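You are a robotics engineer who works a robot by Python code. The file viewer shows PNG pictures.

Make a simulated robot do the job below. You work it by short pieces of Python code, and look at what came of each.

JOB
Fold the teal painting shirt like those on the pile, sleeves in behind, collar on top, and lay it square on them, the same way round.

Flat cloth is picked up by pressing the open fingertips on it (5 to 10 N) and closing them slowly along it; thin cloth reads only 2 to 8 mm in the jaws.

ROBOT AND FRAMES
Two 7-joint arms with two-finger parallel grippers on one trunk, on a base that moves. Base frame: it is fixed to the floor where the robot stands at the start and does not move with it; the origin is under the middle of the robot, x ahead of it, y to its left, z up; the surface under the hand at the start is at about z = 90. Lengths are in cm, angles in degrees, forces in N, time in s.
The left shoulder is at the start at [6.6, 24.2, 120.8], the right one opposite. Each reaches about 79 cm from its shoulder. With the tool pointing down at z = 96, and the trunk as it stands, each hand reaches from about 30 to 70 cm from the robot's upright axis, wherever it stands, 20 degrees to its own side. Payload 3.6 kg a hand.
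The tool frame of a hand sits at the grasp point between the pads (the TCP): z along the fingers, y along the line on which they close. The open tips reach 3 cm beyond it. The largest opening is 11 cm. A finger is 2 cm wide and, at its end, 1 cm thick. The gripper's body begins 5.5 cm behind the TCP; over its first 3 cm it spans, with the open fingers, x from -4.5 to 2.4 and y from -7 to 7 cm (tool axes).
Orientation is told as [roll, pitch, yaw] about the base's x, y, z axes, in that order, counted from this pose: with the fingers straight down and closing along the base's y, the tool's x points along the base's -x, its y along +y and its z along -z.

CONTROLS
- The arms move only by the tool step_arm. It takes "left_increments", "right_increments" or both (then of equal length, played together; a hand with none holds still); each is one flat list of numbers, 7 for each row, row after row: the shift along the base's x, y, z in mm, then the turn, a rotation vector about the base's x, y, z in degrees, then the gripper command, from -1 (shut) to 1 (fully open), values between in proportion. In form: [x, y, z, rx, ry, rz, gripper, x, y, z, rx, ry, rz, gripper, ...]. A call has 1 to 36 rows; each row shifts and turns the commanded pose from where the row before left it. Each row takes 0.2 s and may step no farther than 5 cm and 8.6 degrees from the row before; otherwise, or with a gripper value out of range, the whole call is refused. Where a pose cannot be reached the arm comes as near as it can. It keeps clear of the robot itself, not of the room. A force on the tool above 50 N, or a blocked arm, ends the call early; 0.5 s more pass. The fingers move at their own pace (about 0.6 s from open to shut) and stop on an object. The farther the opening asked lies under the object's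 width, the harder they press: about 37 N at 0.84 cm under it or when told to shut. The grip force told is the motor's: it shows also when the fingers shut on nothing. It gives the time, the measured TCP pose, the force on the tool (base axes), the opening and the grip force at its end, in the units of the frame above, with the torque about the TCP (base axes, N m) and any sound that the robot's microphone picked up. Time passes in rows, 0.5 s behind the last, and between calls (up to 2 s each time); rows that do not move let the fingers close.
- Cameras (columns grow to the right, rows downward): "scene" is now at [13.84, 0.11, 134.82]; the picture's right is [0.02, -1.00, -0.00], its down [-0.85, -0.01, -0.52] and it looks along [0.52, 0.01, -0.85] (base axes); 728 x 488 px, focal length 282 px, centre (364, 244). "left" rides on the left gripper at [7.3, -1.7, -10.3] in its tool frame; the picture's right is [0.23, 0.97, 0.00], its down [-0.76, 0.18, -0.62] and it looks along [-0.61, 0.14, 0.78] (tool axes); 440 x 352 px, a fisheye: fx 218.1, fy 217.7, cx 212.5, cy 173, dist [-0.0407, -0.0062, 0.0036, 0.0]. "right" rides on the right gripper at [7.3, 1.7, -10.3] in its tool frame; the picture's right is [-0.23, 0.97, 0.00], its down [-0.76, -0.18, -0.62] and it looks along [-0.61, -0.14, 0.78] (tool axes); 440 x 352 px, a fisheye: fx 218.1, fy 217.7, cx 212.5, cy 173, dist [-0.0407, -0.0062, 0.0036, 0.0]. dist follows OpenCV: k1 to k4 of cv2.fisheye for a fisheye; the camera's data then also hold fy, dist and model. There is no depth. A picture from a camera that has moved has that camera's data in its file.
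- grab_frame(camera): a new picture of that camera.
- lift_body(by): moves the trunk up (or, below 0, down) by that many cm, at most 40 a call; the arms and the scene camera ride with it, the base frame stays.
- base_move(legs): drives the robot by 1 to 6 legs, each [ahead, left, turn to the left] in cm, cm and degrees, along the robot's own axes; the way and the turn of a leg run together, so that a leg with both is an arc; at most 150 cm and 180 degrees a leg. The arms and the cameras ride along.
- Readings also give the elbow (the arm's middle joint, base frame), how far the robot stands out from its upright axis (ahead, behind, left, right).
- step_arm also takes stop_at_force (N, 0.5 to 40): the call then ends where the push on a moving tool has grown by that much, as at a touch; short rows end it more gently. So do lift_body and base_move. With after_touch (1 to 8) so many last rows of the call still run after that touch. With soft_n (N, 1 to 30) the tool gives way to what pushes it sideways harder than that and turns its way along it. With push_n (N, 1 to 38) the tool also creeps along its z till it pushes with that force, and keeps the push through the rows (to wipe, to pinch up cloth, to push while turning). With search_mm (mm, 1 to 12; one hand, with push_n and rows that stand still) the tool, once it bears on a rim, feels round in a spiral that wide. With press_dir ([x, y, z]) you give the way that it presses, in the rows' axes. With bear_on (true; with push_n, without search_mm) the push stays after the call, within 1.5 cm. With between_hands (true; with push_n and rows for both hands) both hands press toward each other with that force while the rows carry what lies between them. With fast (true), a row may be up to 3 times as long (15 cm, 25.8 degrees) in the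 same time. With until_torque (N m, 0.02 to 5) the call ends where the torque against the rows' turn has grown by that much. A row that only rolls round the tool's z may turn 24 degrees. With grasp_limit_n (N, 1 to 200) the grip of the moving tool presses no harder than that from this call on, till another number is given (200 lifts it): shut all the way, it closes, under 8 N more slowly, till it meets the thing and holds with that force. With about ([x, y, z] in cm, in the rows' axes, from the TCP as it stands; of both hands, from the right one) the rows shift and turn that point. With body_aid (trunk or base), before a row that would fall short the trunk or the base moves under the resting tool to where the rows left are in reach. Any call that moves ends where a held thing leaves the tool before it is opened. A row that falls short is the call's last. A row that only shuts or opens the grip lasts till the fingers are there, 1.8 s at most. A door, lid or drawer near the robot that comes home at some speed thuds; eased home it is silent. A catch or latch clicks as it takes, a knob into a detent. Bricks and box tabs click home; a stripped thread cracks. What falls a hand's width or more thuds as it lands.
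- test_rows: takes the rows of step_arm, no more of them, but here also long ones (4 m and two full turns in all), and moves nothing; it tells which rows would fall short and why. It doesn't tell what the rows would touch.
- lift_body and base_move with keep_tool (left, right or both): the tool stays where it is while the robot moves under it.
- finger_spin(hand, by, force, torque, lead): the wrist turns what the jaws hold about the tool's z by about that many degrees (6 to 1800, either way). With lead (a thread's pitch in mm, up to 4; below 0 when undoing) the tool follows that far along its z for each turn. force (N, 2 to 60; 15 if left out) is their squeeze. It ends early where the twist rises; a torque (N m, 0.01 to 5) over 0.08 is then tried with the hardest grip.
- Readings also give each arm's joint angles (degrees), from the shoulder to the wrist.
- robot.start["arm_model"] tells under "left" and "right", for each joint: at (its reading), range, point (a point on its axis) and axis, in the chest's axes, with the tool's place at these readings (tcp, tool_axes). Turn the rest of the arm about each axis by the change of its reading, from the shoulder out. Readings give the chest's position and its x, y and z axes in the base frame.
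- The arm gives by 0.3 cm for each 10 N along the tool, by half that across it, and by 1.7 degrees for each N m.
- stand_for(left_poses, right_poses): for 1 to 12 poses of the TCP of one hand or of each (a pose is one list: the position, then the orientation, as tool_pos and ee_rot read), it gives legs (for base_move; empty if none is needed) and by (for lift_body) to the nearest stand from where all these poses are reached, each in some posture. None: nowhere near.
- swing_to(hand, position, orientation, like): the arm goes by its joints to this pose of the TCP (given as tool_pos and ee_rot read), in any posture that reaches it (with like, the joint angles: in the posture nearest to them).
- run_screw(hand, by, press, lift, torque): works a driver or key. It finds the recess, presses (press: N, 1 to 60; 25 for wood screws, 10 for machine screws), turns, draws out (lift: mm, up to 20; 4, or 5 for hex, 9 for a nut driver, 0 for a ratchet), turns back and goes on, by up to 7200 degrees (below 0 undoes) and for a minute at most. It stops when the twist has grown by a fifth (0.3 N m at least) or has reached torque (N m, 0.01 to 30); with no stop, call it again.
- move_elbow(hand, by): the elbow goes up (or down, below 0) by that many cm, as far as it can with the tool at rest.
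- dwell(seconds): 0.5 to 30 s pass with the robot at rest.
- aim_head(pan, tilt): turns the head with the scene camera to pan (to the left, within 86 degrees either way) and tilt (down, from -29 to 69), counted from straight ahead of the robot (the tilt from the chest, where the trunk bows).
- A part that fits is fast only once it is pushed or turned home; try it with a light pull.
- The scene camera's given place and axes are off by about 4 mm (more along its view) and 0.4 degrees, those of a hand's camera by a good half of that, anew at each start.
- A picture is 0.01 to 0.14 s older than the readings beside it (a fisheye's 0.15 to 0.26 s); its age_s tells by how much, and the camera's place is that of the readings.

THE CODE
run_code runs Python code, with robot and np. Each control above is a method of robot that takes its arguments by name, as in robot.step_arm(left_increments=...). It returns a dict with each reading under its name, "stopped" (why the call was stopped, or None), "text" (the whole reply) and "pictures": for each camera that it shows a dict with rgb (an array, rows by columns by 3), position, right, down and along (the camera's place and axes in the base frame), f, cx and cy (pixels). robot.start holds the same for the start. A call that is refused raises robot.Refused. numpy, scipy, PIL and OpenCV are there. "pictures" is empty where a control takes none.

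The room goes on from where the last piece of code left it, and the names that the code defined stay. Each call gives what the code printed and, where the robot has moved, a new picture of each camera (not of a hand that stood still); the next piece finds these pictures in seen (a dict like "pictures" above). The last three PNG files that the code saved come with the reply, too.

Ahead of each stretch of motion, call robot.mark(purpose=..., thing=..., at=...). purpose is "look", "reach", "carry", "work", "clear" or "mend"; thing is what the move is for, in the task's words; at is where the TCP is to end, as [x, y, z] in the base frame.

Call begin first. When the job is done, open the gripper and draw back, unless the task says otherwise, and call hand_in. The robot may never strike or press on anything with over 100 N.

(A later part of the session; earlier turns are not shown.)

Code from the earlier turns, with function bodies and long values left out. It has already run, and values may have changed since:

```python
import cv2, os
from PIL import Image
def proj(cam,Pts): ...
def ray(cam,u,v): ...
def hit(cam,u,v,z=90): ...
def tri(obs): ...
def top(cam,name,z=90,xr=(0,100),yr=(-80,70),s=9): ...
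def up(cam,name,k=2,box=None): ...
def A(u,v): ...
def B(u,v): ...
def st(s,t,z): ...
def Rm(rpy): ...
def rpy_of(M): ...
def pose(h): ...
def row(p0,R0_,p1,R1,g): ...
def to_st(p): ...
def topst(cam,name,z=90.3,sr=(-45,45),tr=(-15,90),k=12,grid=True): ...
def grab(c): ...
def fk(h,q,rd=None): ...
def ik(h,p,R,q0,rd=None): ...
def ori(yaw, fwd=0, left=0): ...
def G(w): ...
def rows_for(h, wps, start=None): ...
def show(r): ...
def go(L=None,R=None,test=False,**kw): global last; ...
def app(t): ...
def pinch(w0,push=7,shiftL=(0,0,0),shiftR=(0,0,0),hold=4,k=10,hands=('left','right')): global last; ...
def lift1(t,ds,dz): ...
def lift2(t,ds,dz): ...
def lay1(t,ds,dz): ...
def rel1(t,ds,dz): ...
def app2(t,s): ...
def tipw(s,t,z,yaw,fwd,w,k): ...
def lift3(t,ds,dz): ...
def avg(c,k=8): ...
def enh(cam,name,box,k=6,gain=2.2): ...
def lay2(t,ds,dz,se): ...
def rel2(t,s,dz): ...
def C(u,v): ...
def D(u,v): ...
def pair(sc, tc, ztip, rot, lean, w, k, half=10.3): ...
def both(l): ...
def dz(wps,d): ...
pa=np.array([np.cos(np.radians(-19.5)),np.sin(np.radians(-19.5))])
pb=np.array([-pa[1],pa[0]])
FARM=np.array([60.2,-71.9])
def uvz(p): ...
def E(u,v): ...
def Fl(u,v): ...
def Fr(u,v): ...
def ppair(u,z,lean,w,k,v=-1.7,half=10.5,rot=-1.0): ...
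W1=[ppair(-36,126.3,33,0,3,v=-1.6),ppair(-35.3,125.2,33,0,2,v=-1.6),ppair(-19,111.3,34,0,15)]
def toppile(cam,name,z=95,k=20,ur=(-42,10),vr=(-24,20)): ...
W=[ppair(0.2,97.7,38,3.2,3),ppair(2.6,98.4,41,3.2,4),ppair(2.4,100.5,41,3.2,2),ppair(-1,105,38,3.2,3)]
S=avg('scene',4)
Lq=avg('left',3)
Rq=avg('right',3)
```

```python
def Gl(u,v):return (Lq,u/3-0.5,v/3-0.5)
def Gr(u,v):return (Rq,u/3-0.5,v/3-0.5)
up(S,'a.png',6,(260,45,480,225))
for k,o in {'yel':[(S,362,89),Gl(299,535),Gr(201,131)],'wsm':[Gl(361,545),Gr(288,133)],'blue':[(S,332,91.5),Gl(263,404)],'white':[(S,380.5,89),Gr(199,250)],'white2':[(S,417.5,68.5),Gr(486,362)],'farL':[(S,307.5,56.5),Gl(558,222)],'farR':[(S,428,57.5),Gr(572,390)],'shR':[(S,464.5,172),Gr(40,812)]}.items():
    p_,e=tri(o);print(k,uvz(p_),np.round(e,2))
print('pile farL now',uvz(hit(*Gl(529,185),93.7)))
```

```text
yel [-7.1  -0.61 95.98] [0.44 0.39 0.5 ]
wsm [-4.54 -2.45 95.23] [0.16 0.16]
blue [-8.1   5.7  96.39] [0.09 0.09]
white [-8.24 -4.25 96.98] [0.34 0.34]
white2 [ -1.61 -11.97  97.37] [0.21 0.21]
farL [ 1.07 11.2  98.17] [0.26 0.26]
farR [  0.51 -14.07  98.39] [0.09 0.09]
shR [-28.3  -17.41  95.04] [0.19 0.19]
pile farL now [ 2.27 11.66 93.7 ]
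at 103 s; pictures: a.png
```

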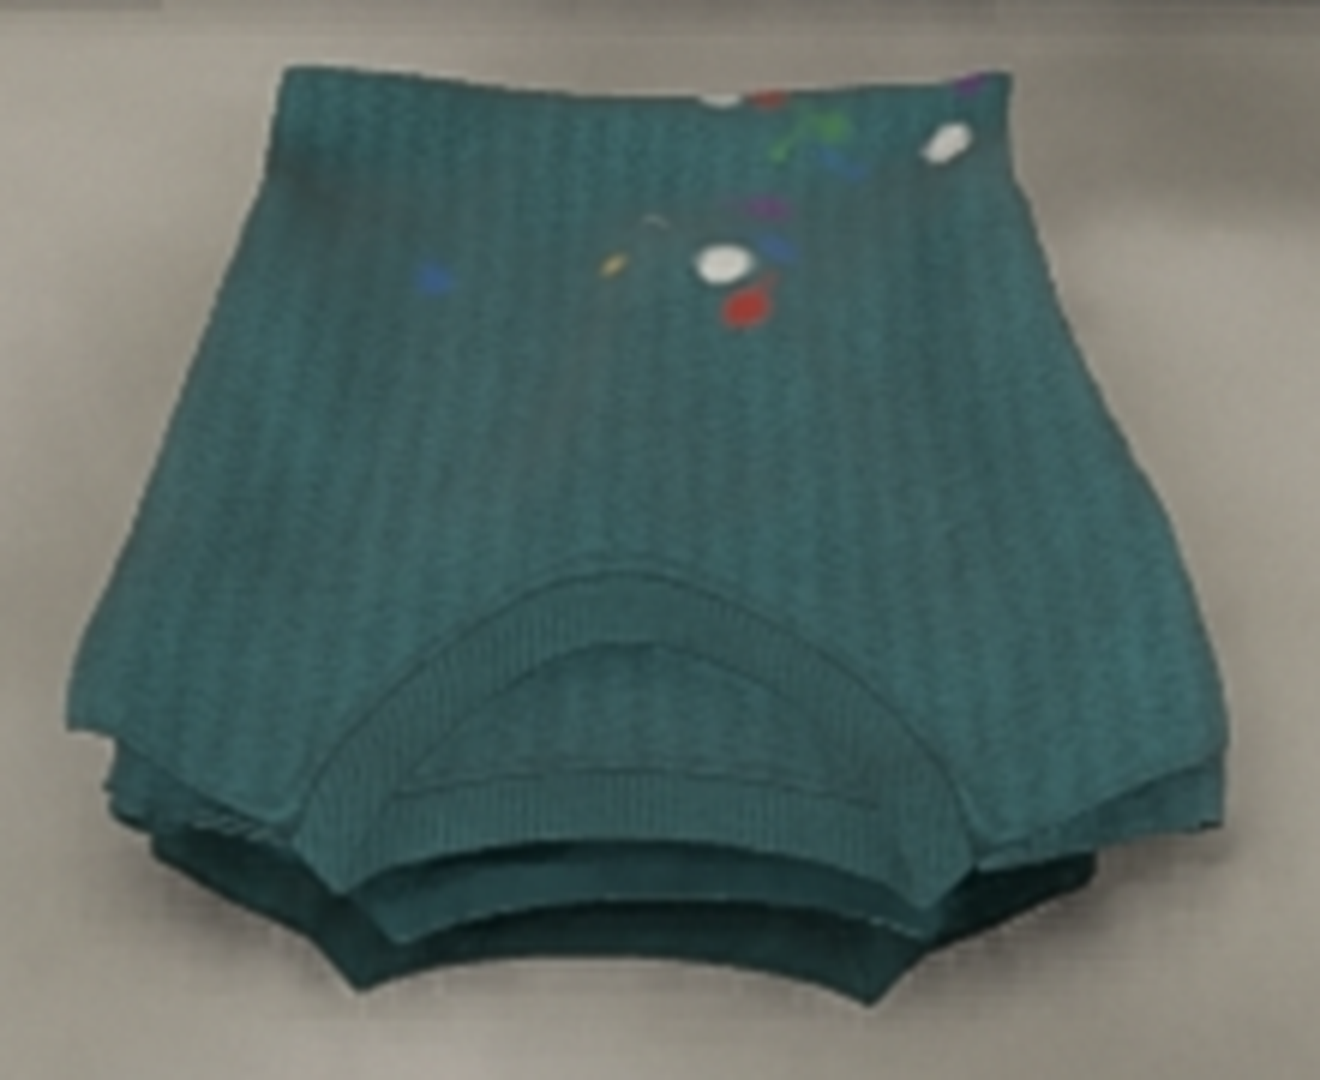

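```python
robot.mark(purpose='reach',thing='teal painting shirt',at=[*(FARM-22*pa+18*pb),97])
W=[ppair(-12,103,20,5.5,5,v=-1.3,half=15.5),ppair(-22,98,8,7,6,v=-1.3,half=19.5)]
go(*both(W),test=True)
r=go(*both(W))
S3=avg('scene',4);Lq=avg('left',3);Rq=avg('right',3);up(Lq,'b.png',3);up(Rq,'c.png',3);up(S3,'a.png',4,(200,20,540,240))
```

```text
every row is in reach
stopped None t 105.9
left st [ -6.78 -12.1 ] z 101.12 rot [8.1, -0.4, -110.7] F [-0.2, 0.0, 0.3] w 7.11 gf 0.2 q [110.0, 38.0, -96.5, 93.9, 123.0, -101.5, -3.4] elb [32.91, -19.1, 120.0]
right st [-12.28 -50.74] z 101.0 rot [8.1, 0.2, -110.4] F [0.2, 0.2, -0.2] w 7.07 gf 0.1 q [116.7, 39.2, -106.1, 95.5, -112.5, 94.2, -63.0] elb [3.8, -96.59, 122.51]
chest [-7.34, -48.23, 116.05]
at 106 s; pictures: scene, right, left, b.png, c.png, a.png
```

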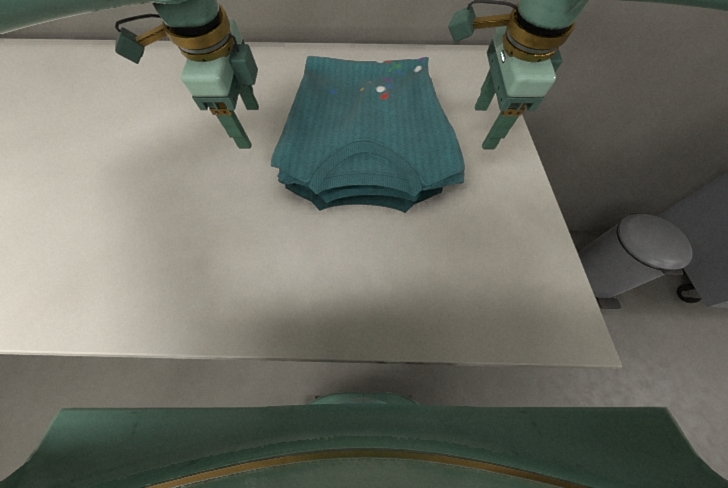

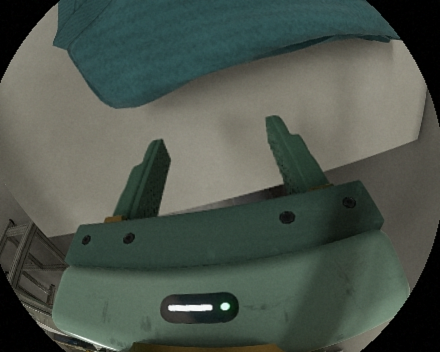

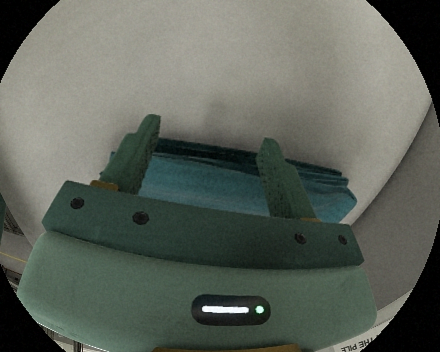

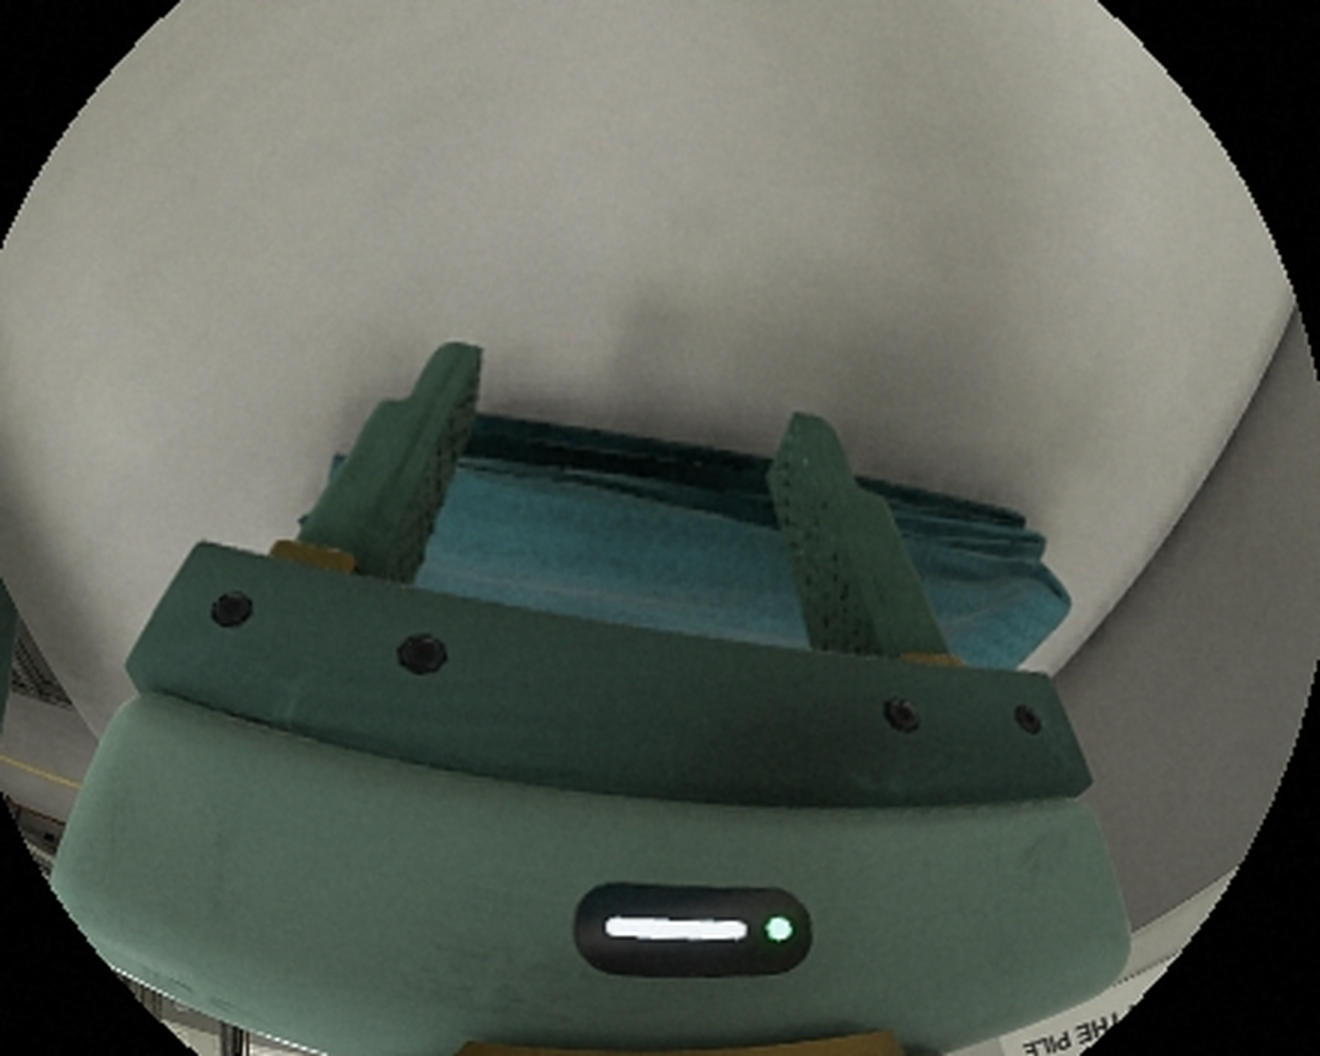

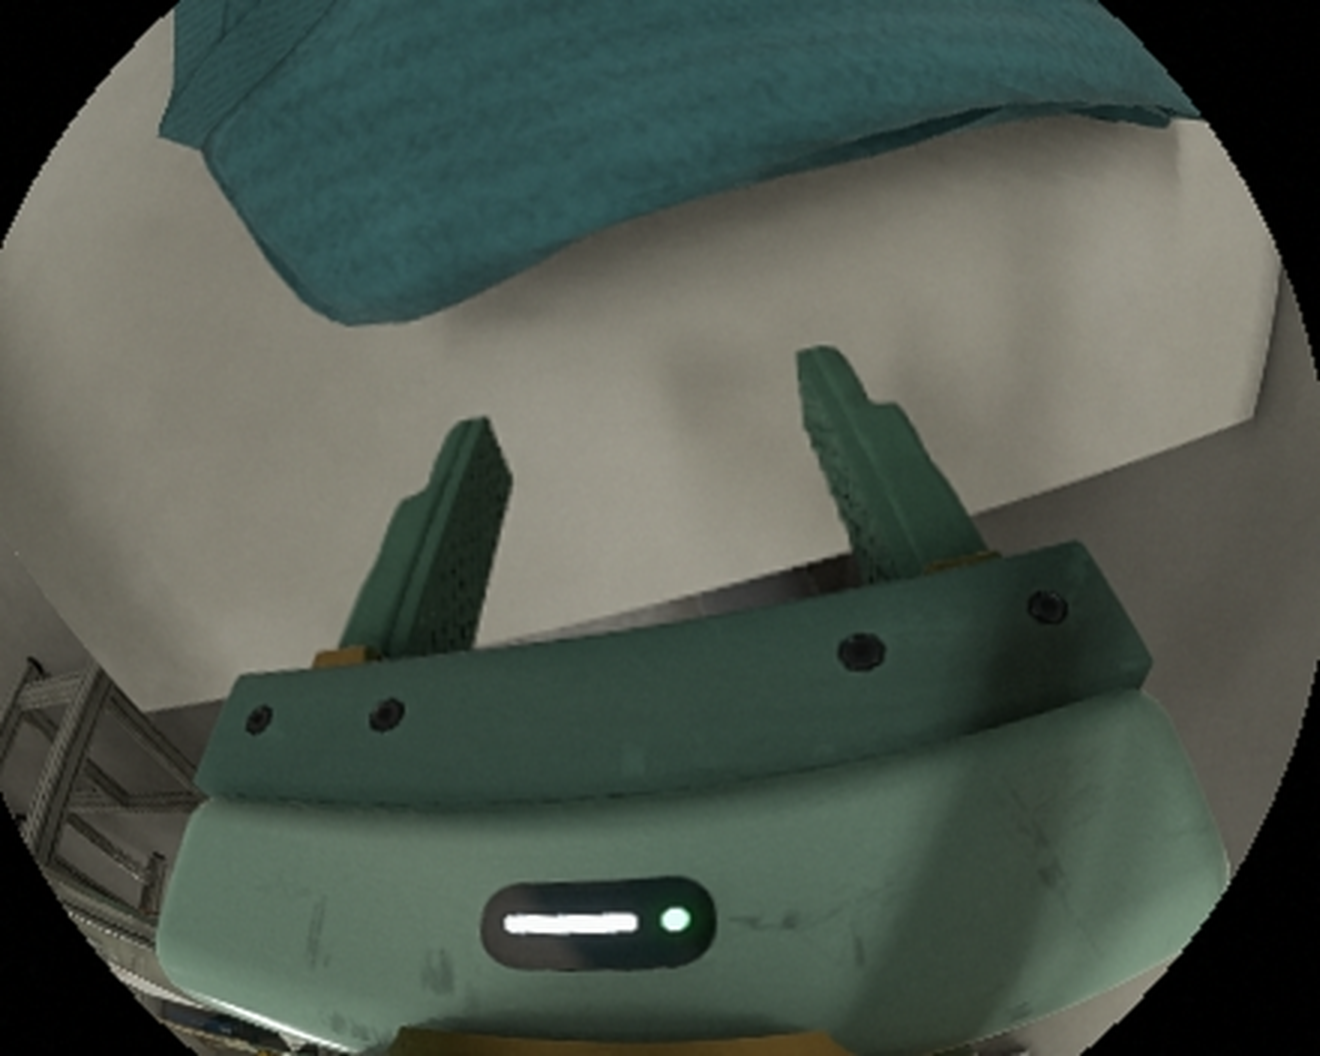

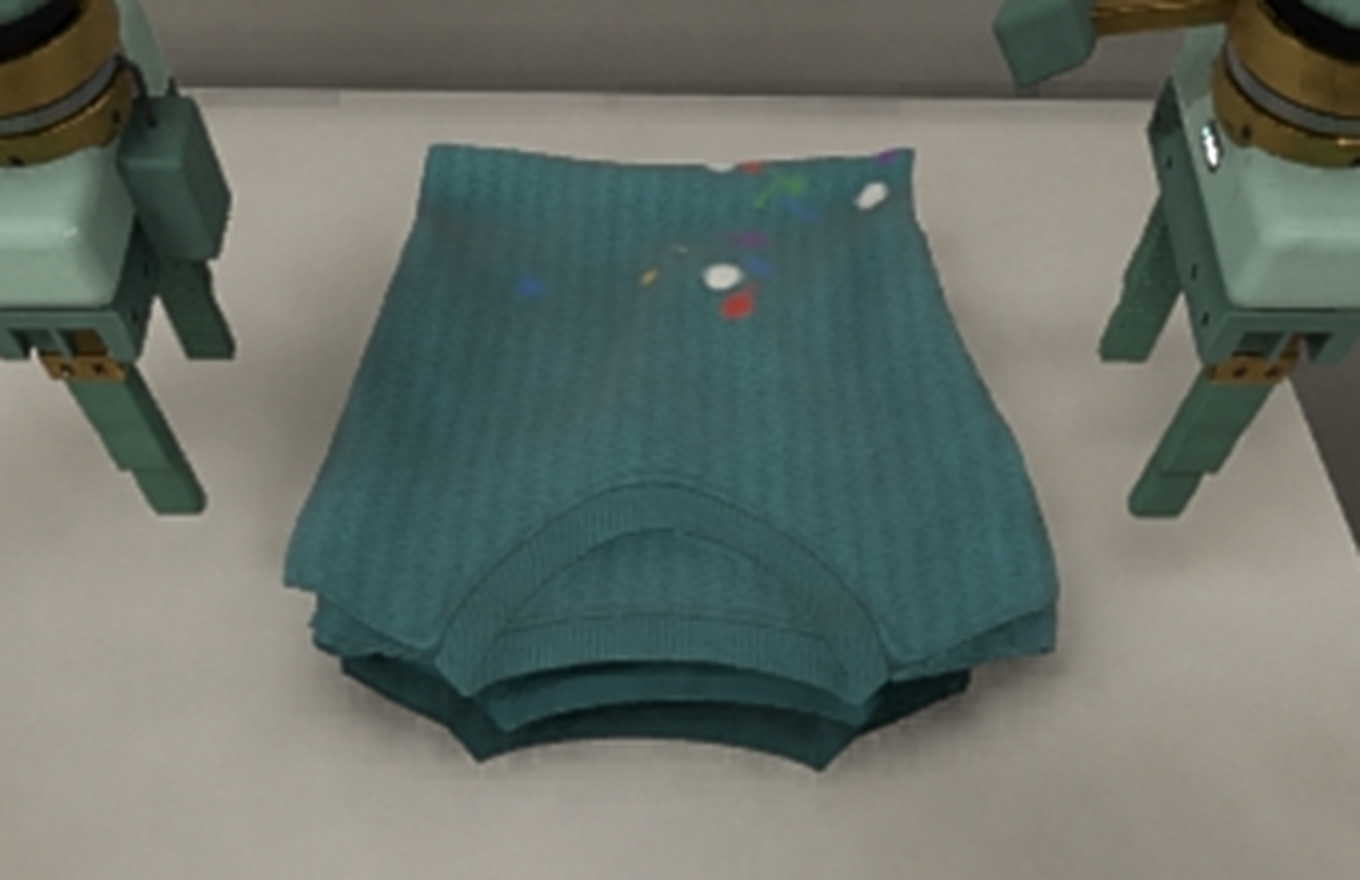

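```python
def H(u,v):return (S3,200+u/4-0.5,20+v/4-0.5)
for k,o in {'shL':[H(286,584),Gl(334,456)],'neckR':[H(858,706),Gr(160,135)],'seamR':[H(888,662),Gr(203,152)],'shR':[H(1056,600),Gr(335,322)],'farL':[H(432,148),Gl(1070,600)]}.items():
    p_,e=tri(o);print(k,uvz(p_),np.round(e,2))
for z in(94,95,96):
    print(z,'R',[uvz(hit(*Gr(u,v),z))[:2] for u,v in[(350,325),(420,318),(520,272),(600,228),(750,182),(900,148),(1168,126)]])
    print(z,'L',[uvz(hit(*Gl(u,v),z))[:2] for u,v in[(334,456),(470,470),(600,486),(760,526)]])
for z in(90.3,91,92):print(z,'pile L',[uvz(hit(*Gl(u,v),z))[:2] for u,v in[(478,413),(760,458),(1025,517)]])
print('pile lower shoulders',uvz(hit(*H(342,670),91)),uvz(hit(*H(970,685),91)),'hem corners',uvz(hit(*H(312,640),93.7)),uvz(hit(*H(1055,650),93.7)))
toppile(Rq,'a.png',z=95);toppile(Lq,'b.png',z=94.5)
```

```text
shL [-28.97  14.75  96.7 ] [0.66 0.66]
neckR [-32.7   -8.82  94.07] [0.26 0.26]
seamR [-31.08 -10.19  94.83] [0.38 0.38]
shR [-28.87 -16.64  96.12] [0.01 0.01]
farL [ 1.73 11.15 97.43] [0.56 0.56]
94 R [array([-29.37, -17.33]), array([-27.36, -17.93]), array([-24.28, -17.64]), array([-21.89, -17.1 ]), array([-17.6 , -16.81]), array([-12.79, -16.45]), array([  0.76, -15.57])]
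94 L [array([-30.12,  13.43]), array([-25.55,  13.26]), array([-21.25,  13.05]), array([-15.08,  11.87])]
95 R [array([-28.98, -17.12]), array([-27.08, -17.68]), array([-24.18, -17.4 ]), array([-21.92, -16.89]), array([-17.88, -16.62]), array([-13.34, -16.28]), array([ -0.57, -15.45])]
95 L [array([-29.82,  14.15]), array([-25.52,  13.99]), array([-21.47,  13.79]), array([-15.66,  12.68])]
96 R [array([-28.58, -16.9 ]), array([-26.79, -17.43]), array([-24.07, -17.17]), array([-21.95, -16.69]), array([-18.15, -16.44]), array([-13.89, -16.12]), array([ -1.89, -15.34])]
96 L [array([-29.53,  14.87]), array([-25.49,  14.72]), array([-21.69,  14.53]), array([-16.25,  13.5 ])]
90.3 pile L [array([-25.53,  13.18]), array([-14.16,  12.45]), array([ 3.15, 10.99])]
91 pile L [array([-25.52,  13.61]), array([-14.53,  12.9 ]), array([ 2.2 , 11.49])]
92 pile L [array([-25.49,  14.21]), array([-15.05,  13.54]), array([ 0.84, 12.2 ])]
pile lower shoulders [-27.82  13.59  91.  ] [-28.9  -14.37  91.  ] hem corners [-28.54  14.11  93.7 ] [-29.34 -17.24  93.7 ]
at 106 s; pictures: a.png, b.png
```

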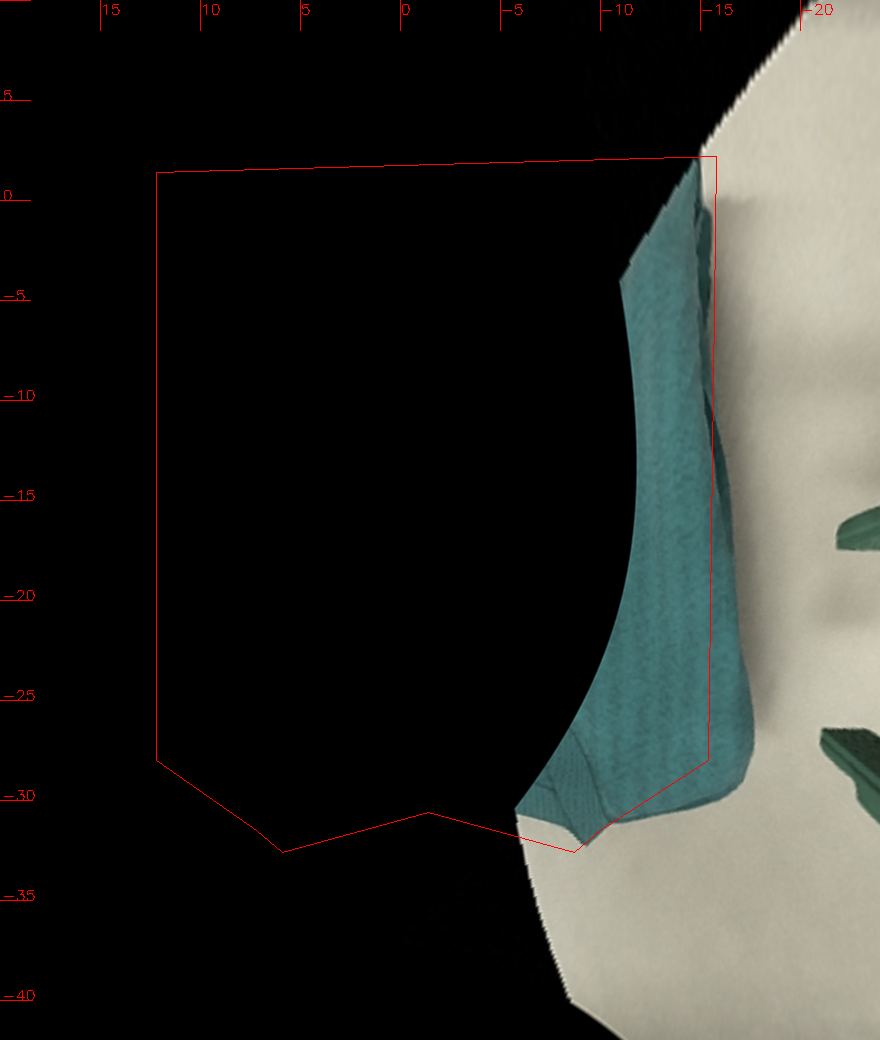

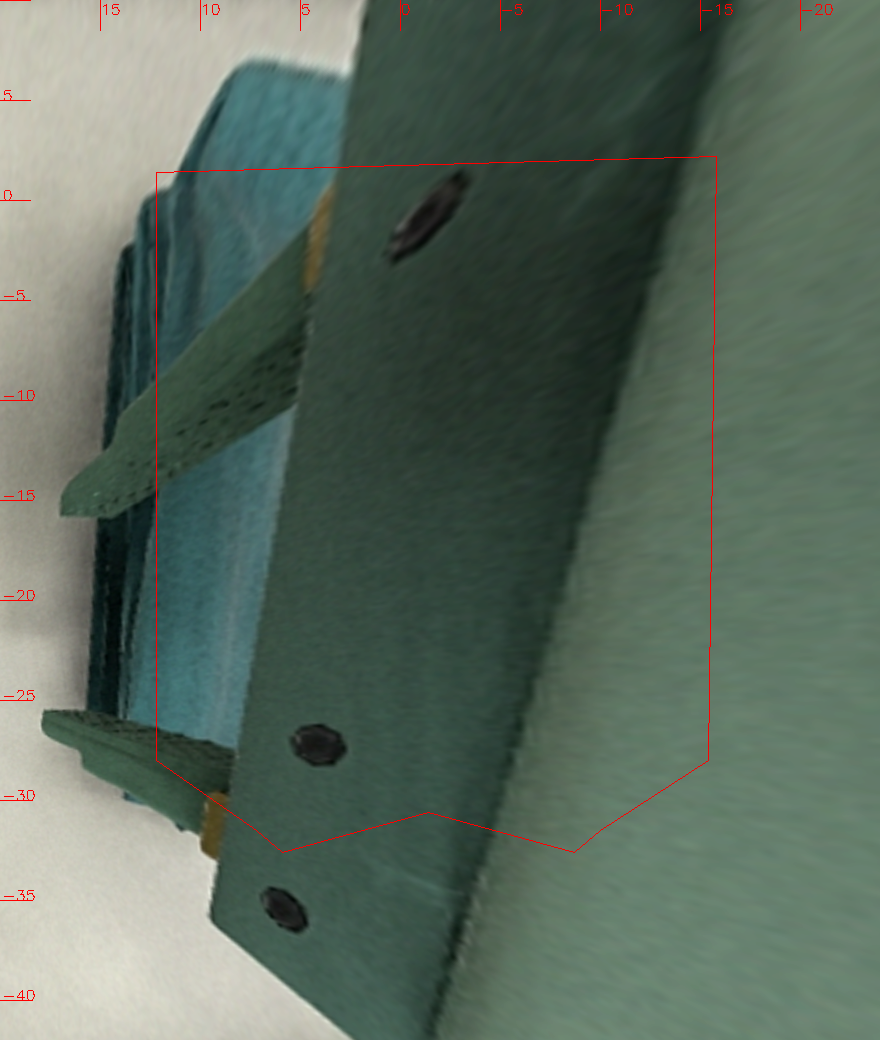

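```python
robot.mark(purpose='work',thing='teal painting shirt',at=[*(FARM-22.5*pa+13.1*pb),97])
r=go(*both([ppair(-22.6,93.8,0,7,4,v=-1.3,half=18.2)]))
r=go(*both([ppair(-22.6,93.8,0,7,8,v=-1.3,half=14.3)]),stop_at_force=4)
S3=avg('scene',4);Lq=avg('left',3);Rq=avg('right',3);up(Lq,'b.png',2);up(Rq,'c.png',2);up(S3,'a.png',4,(200,20,540,240))
```

```text
stopped None t 107.2
left st [ -7.2  -13.44] z 97.18 rot [0.0, 0.1, -110.1] F [-0.5, 0.0, 0.5] w 7.11 gf 0.2 q [106.1, 32.9, -98.3, 86.7, 127.6, -103.1, -4.8] elb [33.6, -21.9, 118.29]
right st [-12.36 -49.45] z 96.82 rot [-0.2, 0.0, -110.5] F [0.0, 0.2, -0.2] w 7.07 gf 0.0 q [111.7, 34.2, -107.3, 88.2, -108.6, 95.8, -66.8] elb [6.38, -95.1, 120.49]
chest [-7.36, -48.23, 116.05]
stopped None t 109.8
left st [ -7.79 -17.21] z 97.07 rot [-0.2, 0.4, -110.9] F [0.2, 1.6, 2.0] w 6.8 gf 0.1 q [106.0, 27.2, -98.5, 84.5, 128.1, -103.1, -2.1] elb [33.91, -25.0, 118.4]
right st [-11.71 -45.62] z 96.83 rot [0.0, -0.3, -110.5] F [0.3, -0.2, 0.8] w 6.76 gf 0.0 q [110.9, 28.7, -106.3, 86.2, -108.7, 95.9, -63.3] elb [8.58, -93.01, 120.39]
chest [-7.36, -48.22, 116.05]
at 110 s; pictures: scene, right, left, b.png, c.png, a.png
```

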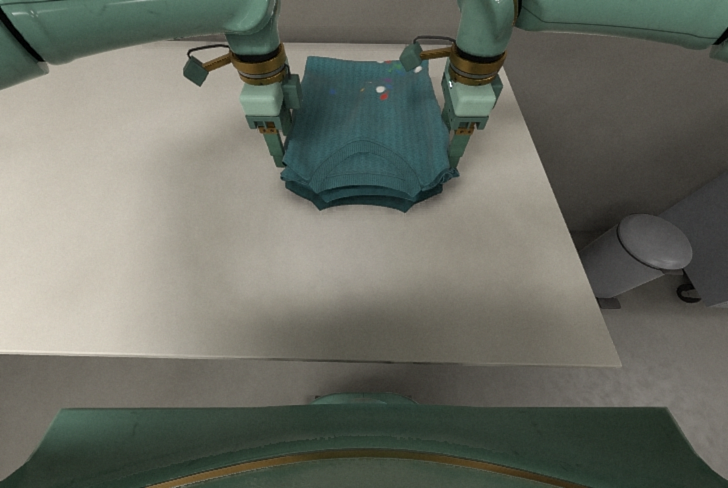

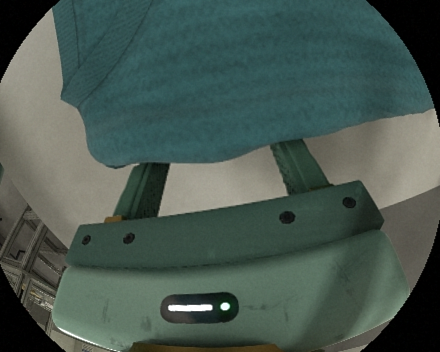

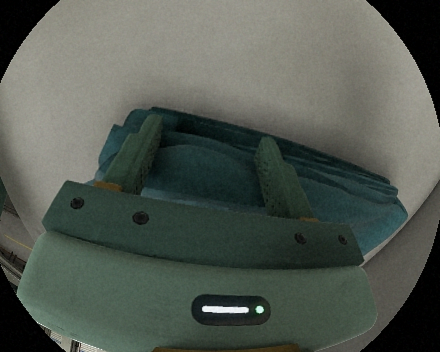

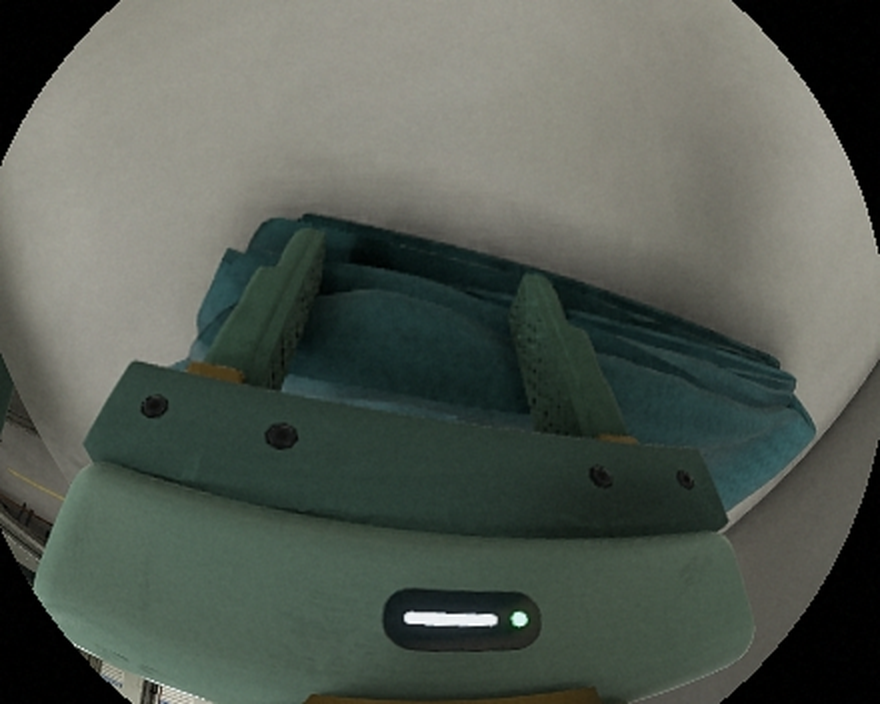

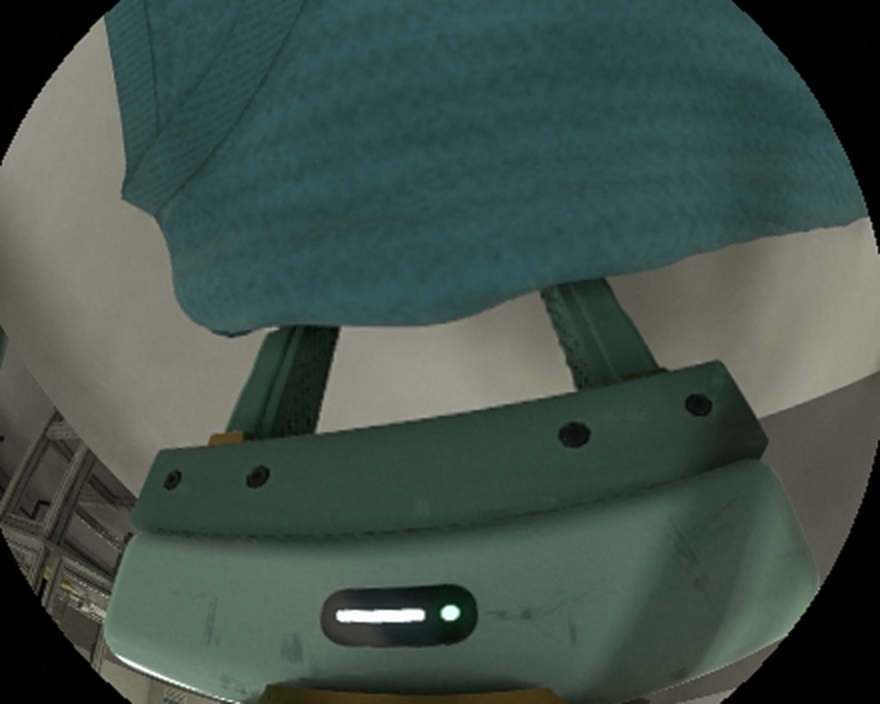

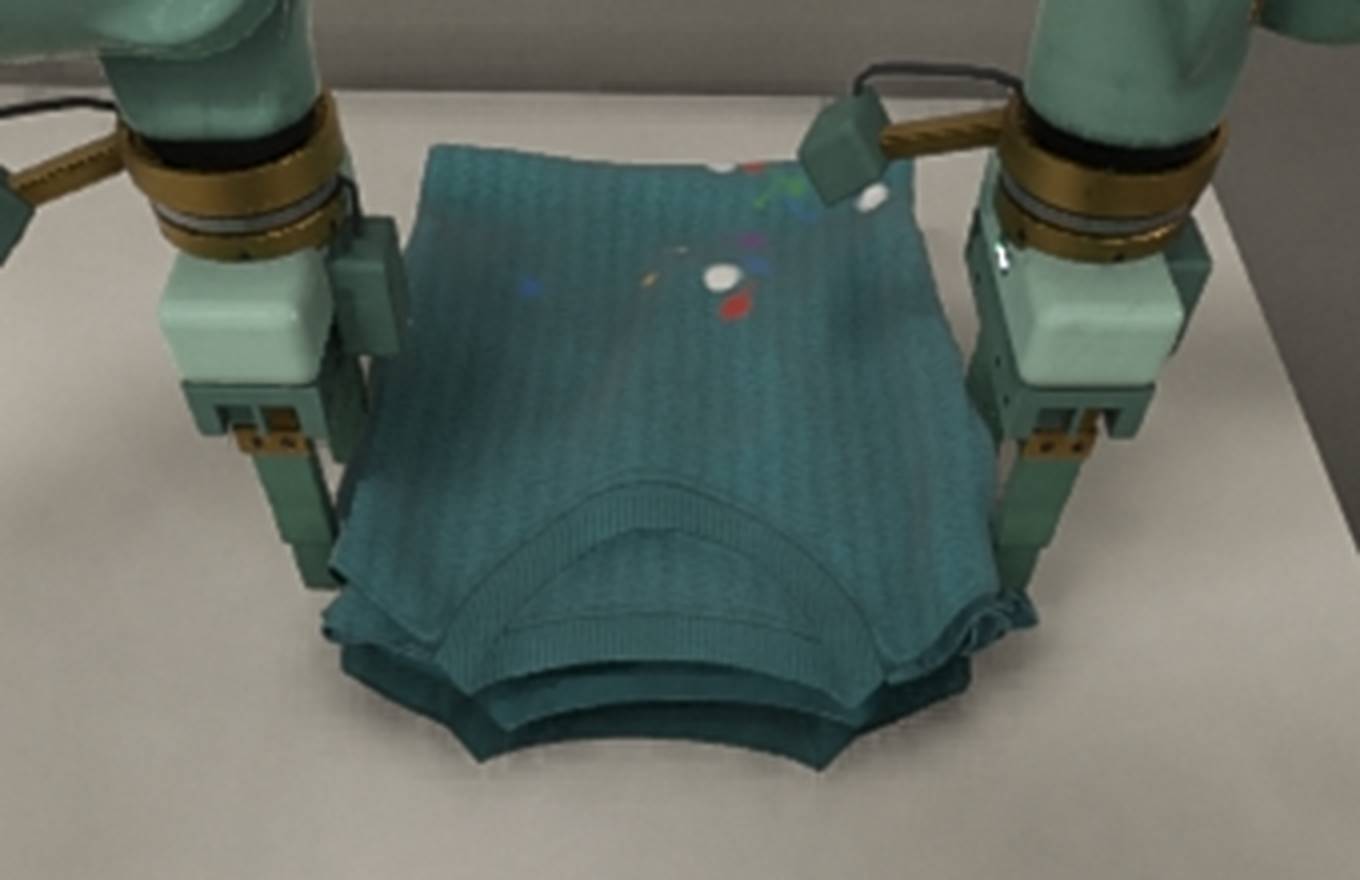

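```python
robot.mark(purpose='clear',thing='teal painting shirt',at=[*(FARM-26*pa+21*pb),113])
W=[ppair(-22.6,94.1,0,6.8,4,v=-1.3,half=18),ppair(-23,99,0,8,3,v=-1.3,half=20.5),ppair(-26,110,0,11,5,v=-1.3,half=22)]
go(*both(W),test=True)
r=go(*both(W))
S4=avg('scene',6);Lq=avg('left',3);Rq=avg('right',3);up(S4,'a.png',6,(260,45,480,225));toppile(S4,'b.png',z=96);toppile(Rq,'c.png',z=95.5)
```

```text
every row is in reach
stopped None t 113.2
left st [-9.92 -9.24] z 113.23 rot [0.2, -0.4, -110.4] F [-0.4, -0.1, 0.2] w 10.98 gf 0.0 q [127.4, 38.6, -100.0, 89.0, 152.3, -120.2, 0.5] elb [30.59, -18.0, 127.4]
right st [-16.2  -52.85] z 112.97 rot [-0.2, 0.2, -110.4] F [0.5, -0.1, 0.0] w 10.98 gf 0.1 q [132.4, 40.1, -107.6, 90.5, -103.7, 115.3, -80.4] elb [0.89, -96.01, 128.79]
chest [-7.32, -48.24, 116.06]
at 113 s; pictures: scene, right, left, a.png, b.png, c.png
```

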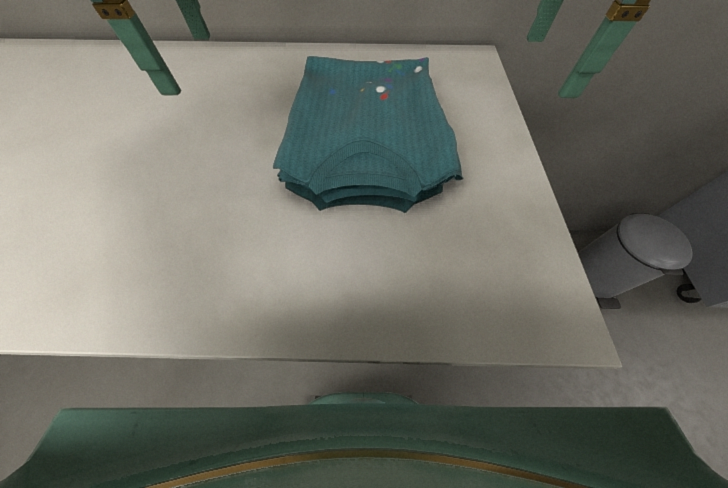

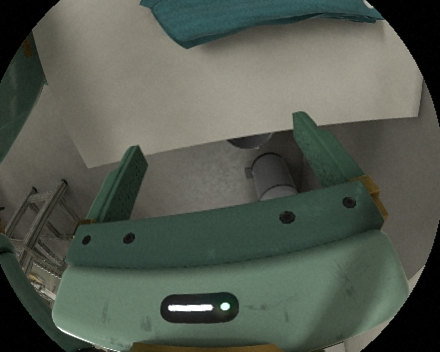

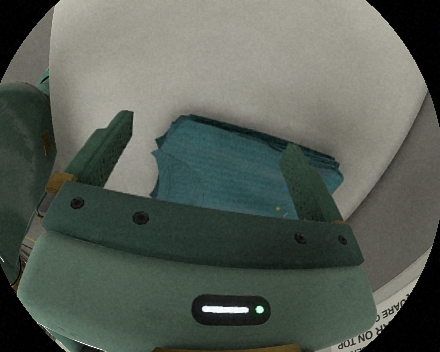

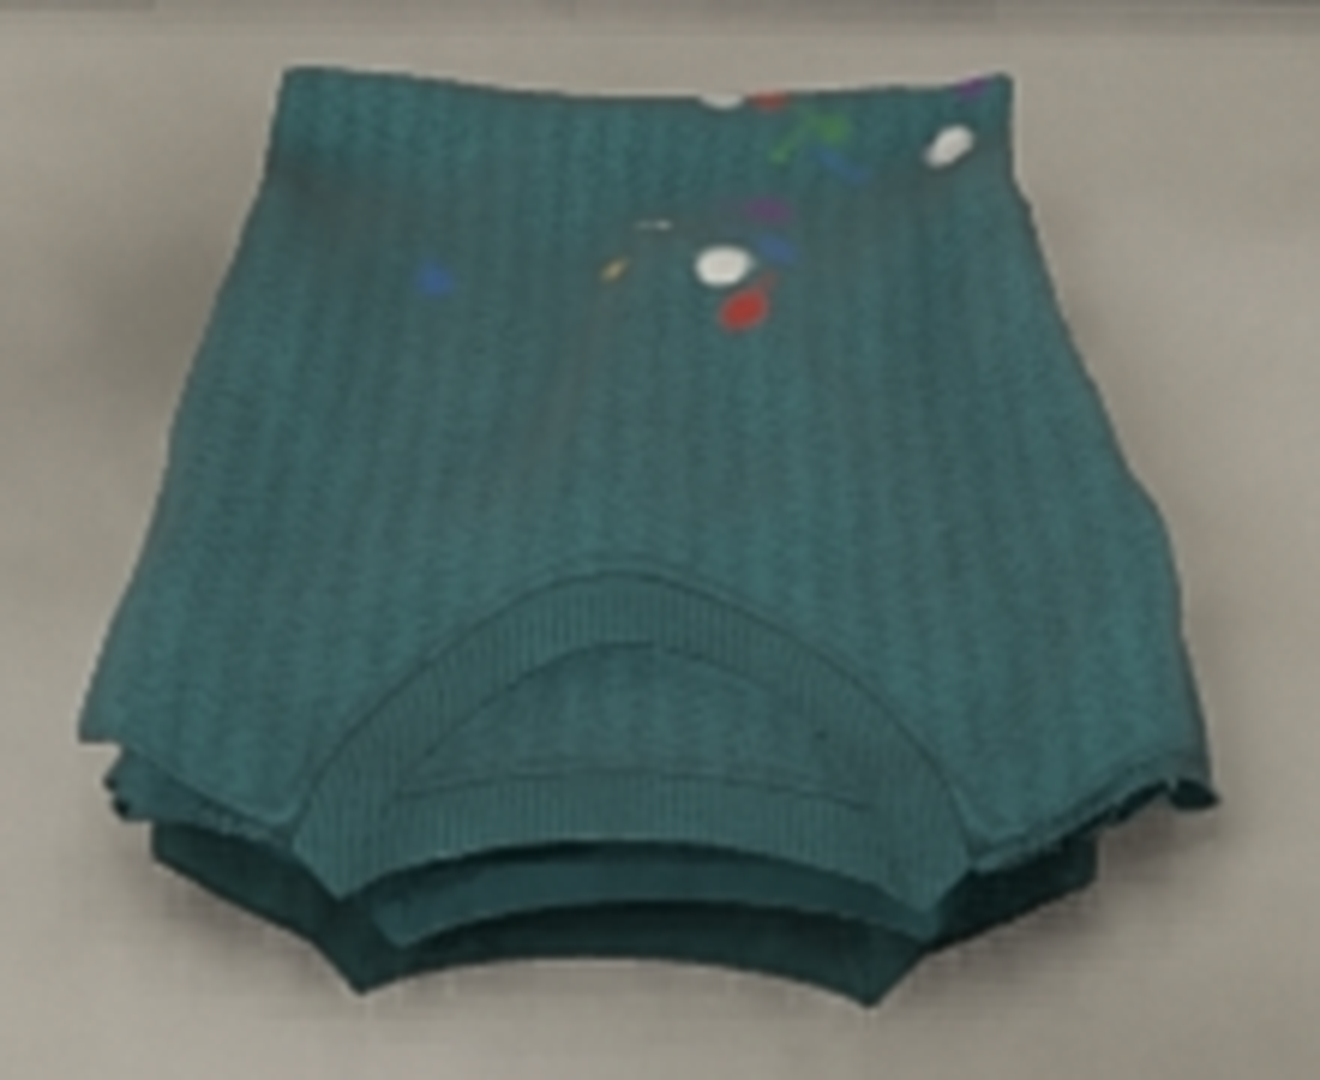

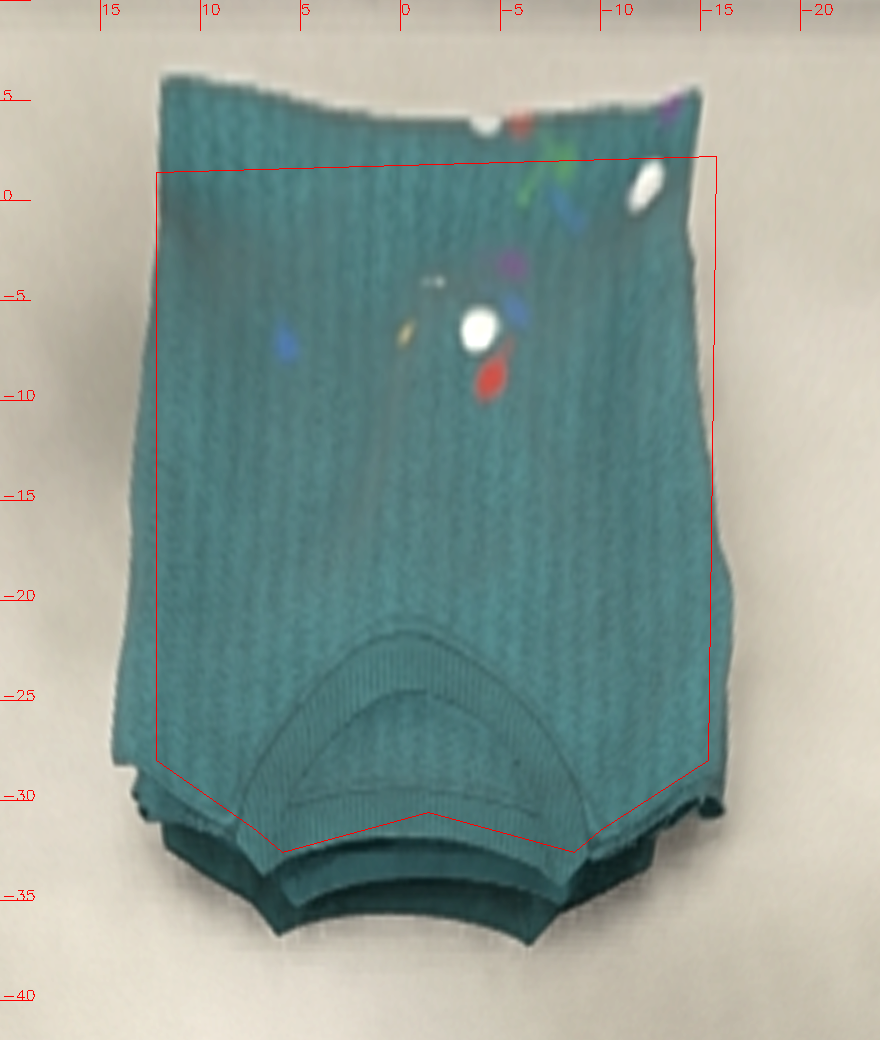

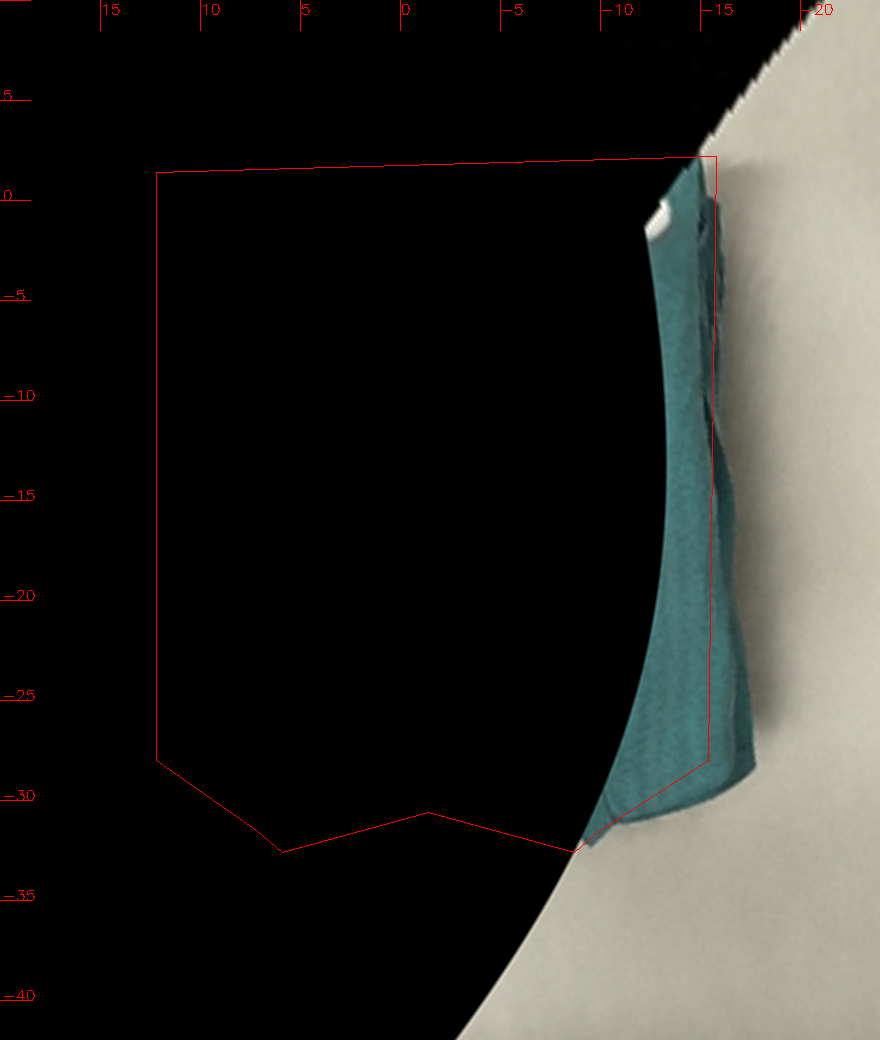

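```python
enh(avg('left',6),'a.png',(140,100,355,230),k=6,gain=2.0)
enh(avg('right',6),'b.png',(130,0,400,70),k=5,gain=2.0)
p_,e=tri([(S4,307.5,57),(Lq,343,178)]);print('far left corner',uvz(p_),e)
print('change since last picture',np.abs(avg('scene',6)['rgb'][45:225,260:480].astype(float)-S4['rgb'][45:225,260:480]).mean())
```

```text
far left corner [ 1.19 11.24 97.78] [0.4439101965920677, 0.4439101965920659]
change since last picture 0.7370622895622896
at 113 s; pictures: a.png, b.png
```

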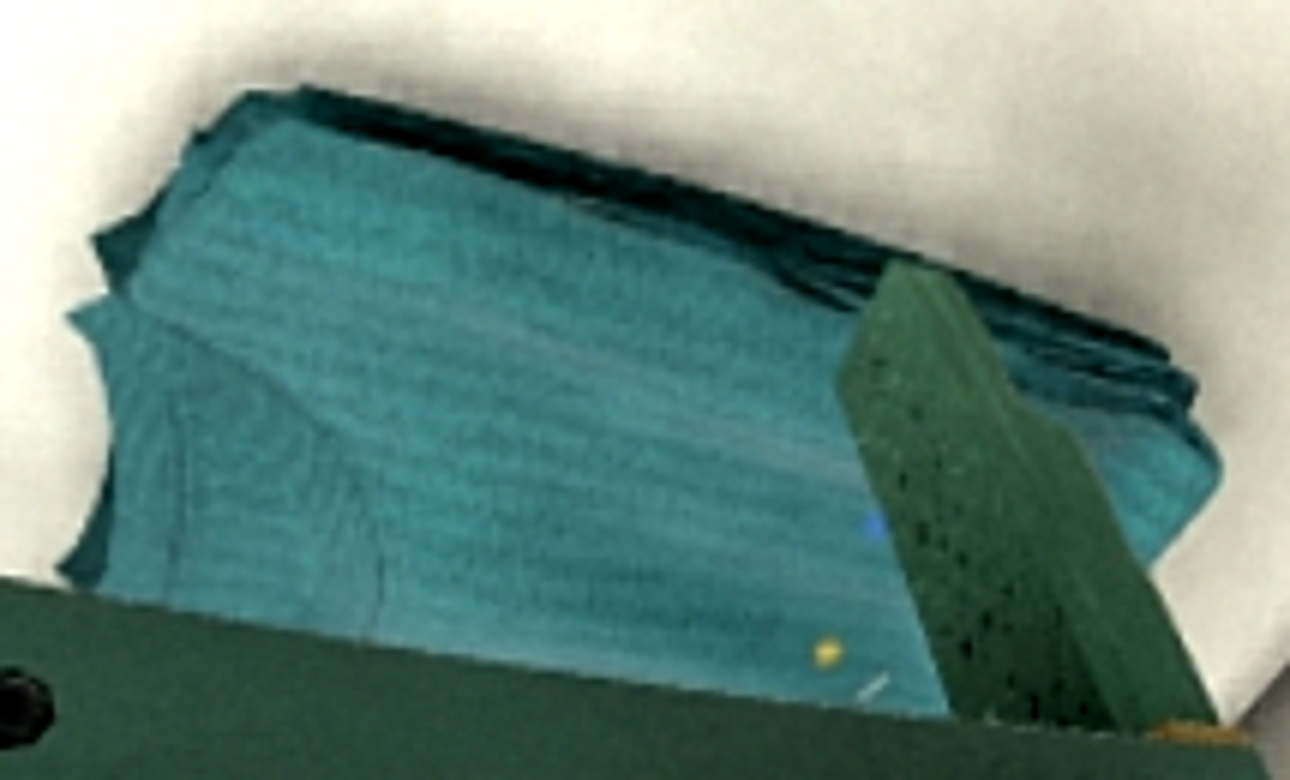

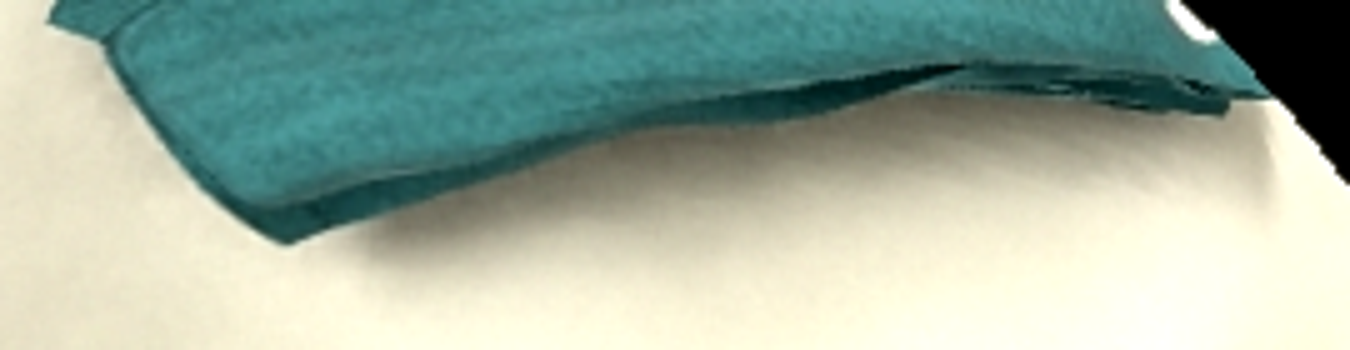

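Request:
hand_in()

```text
Handed in.
```

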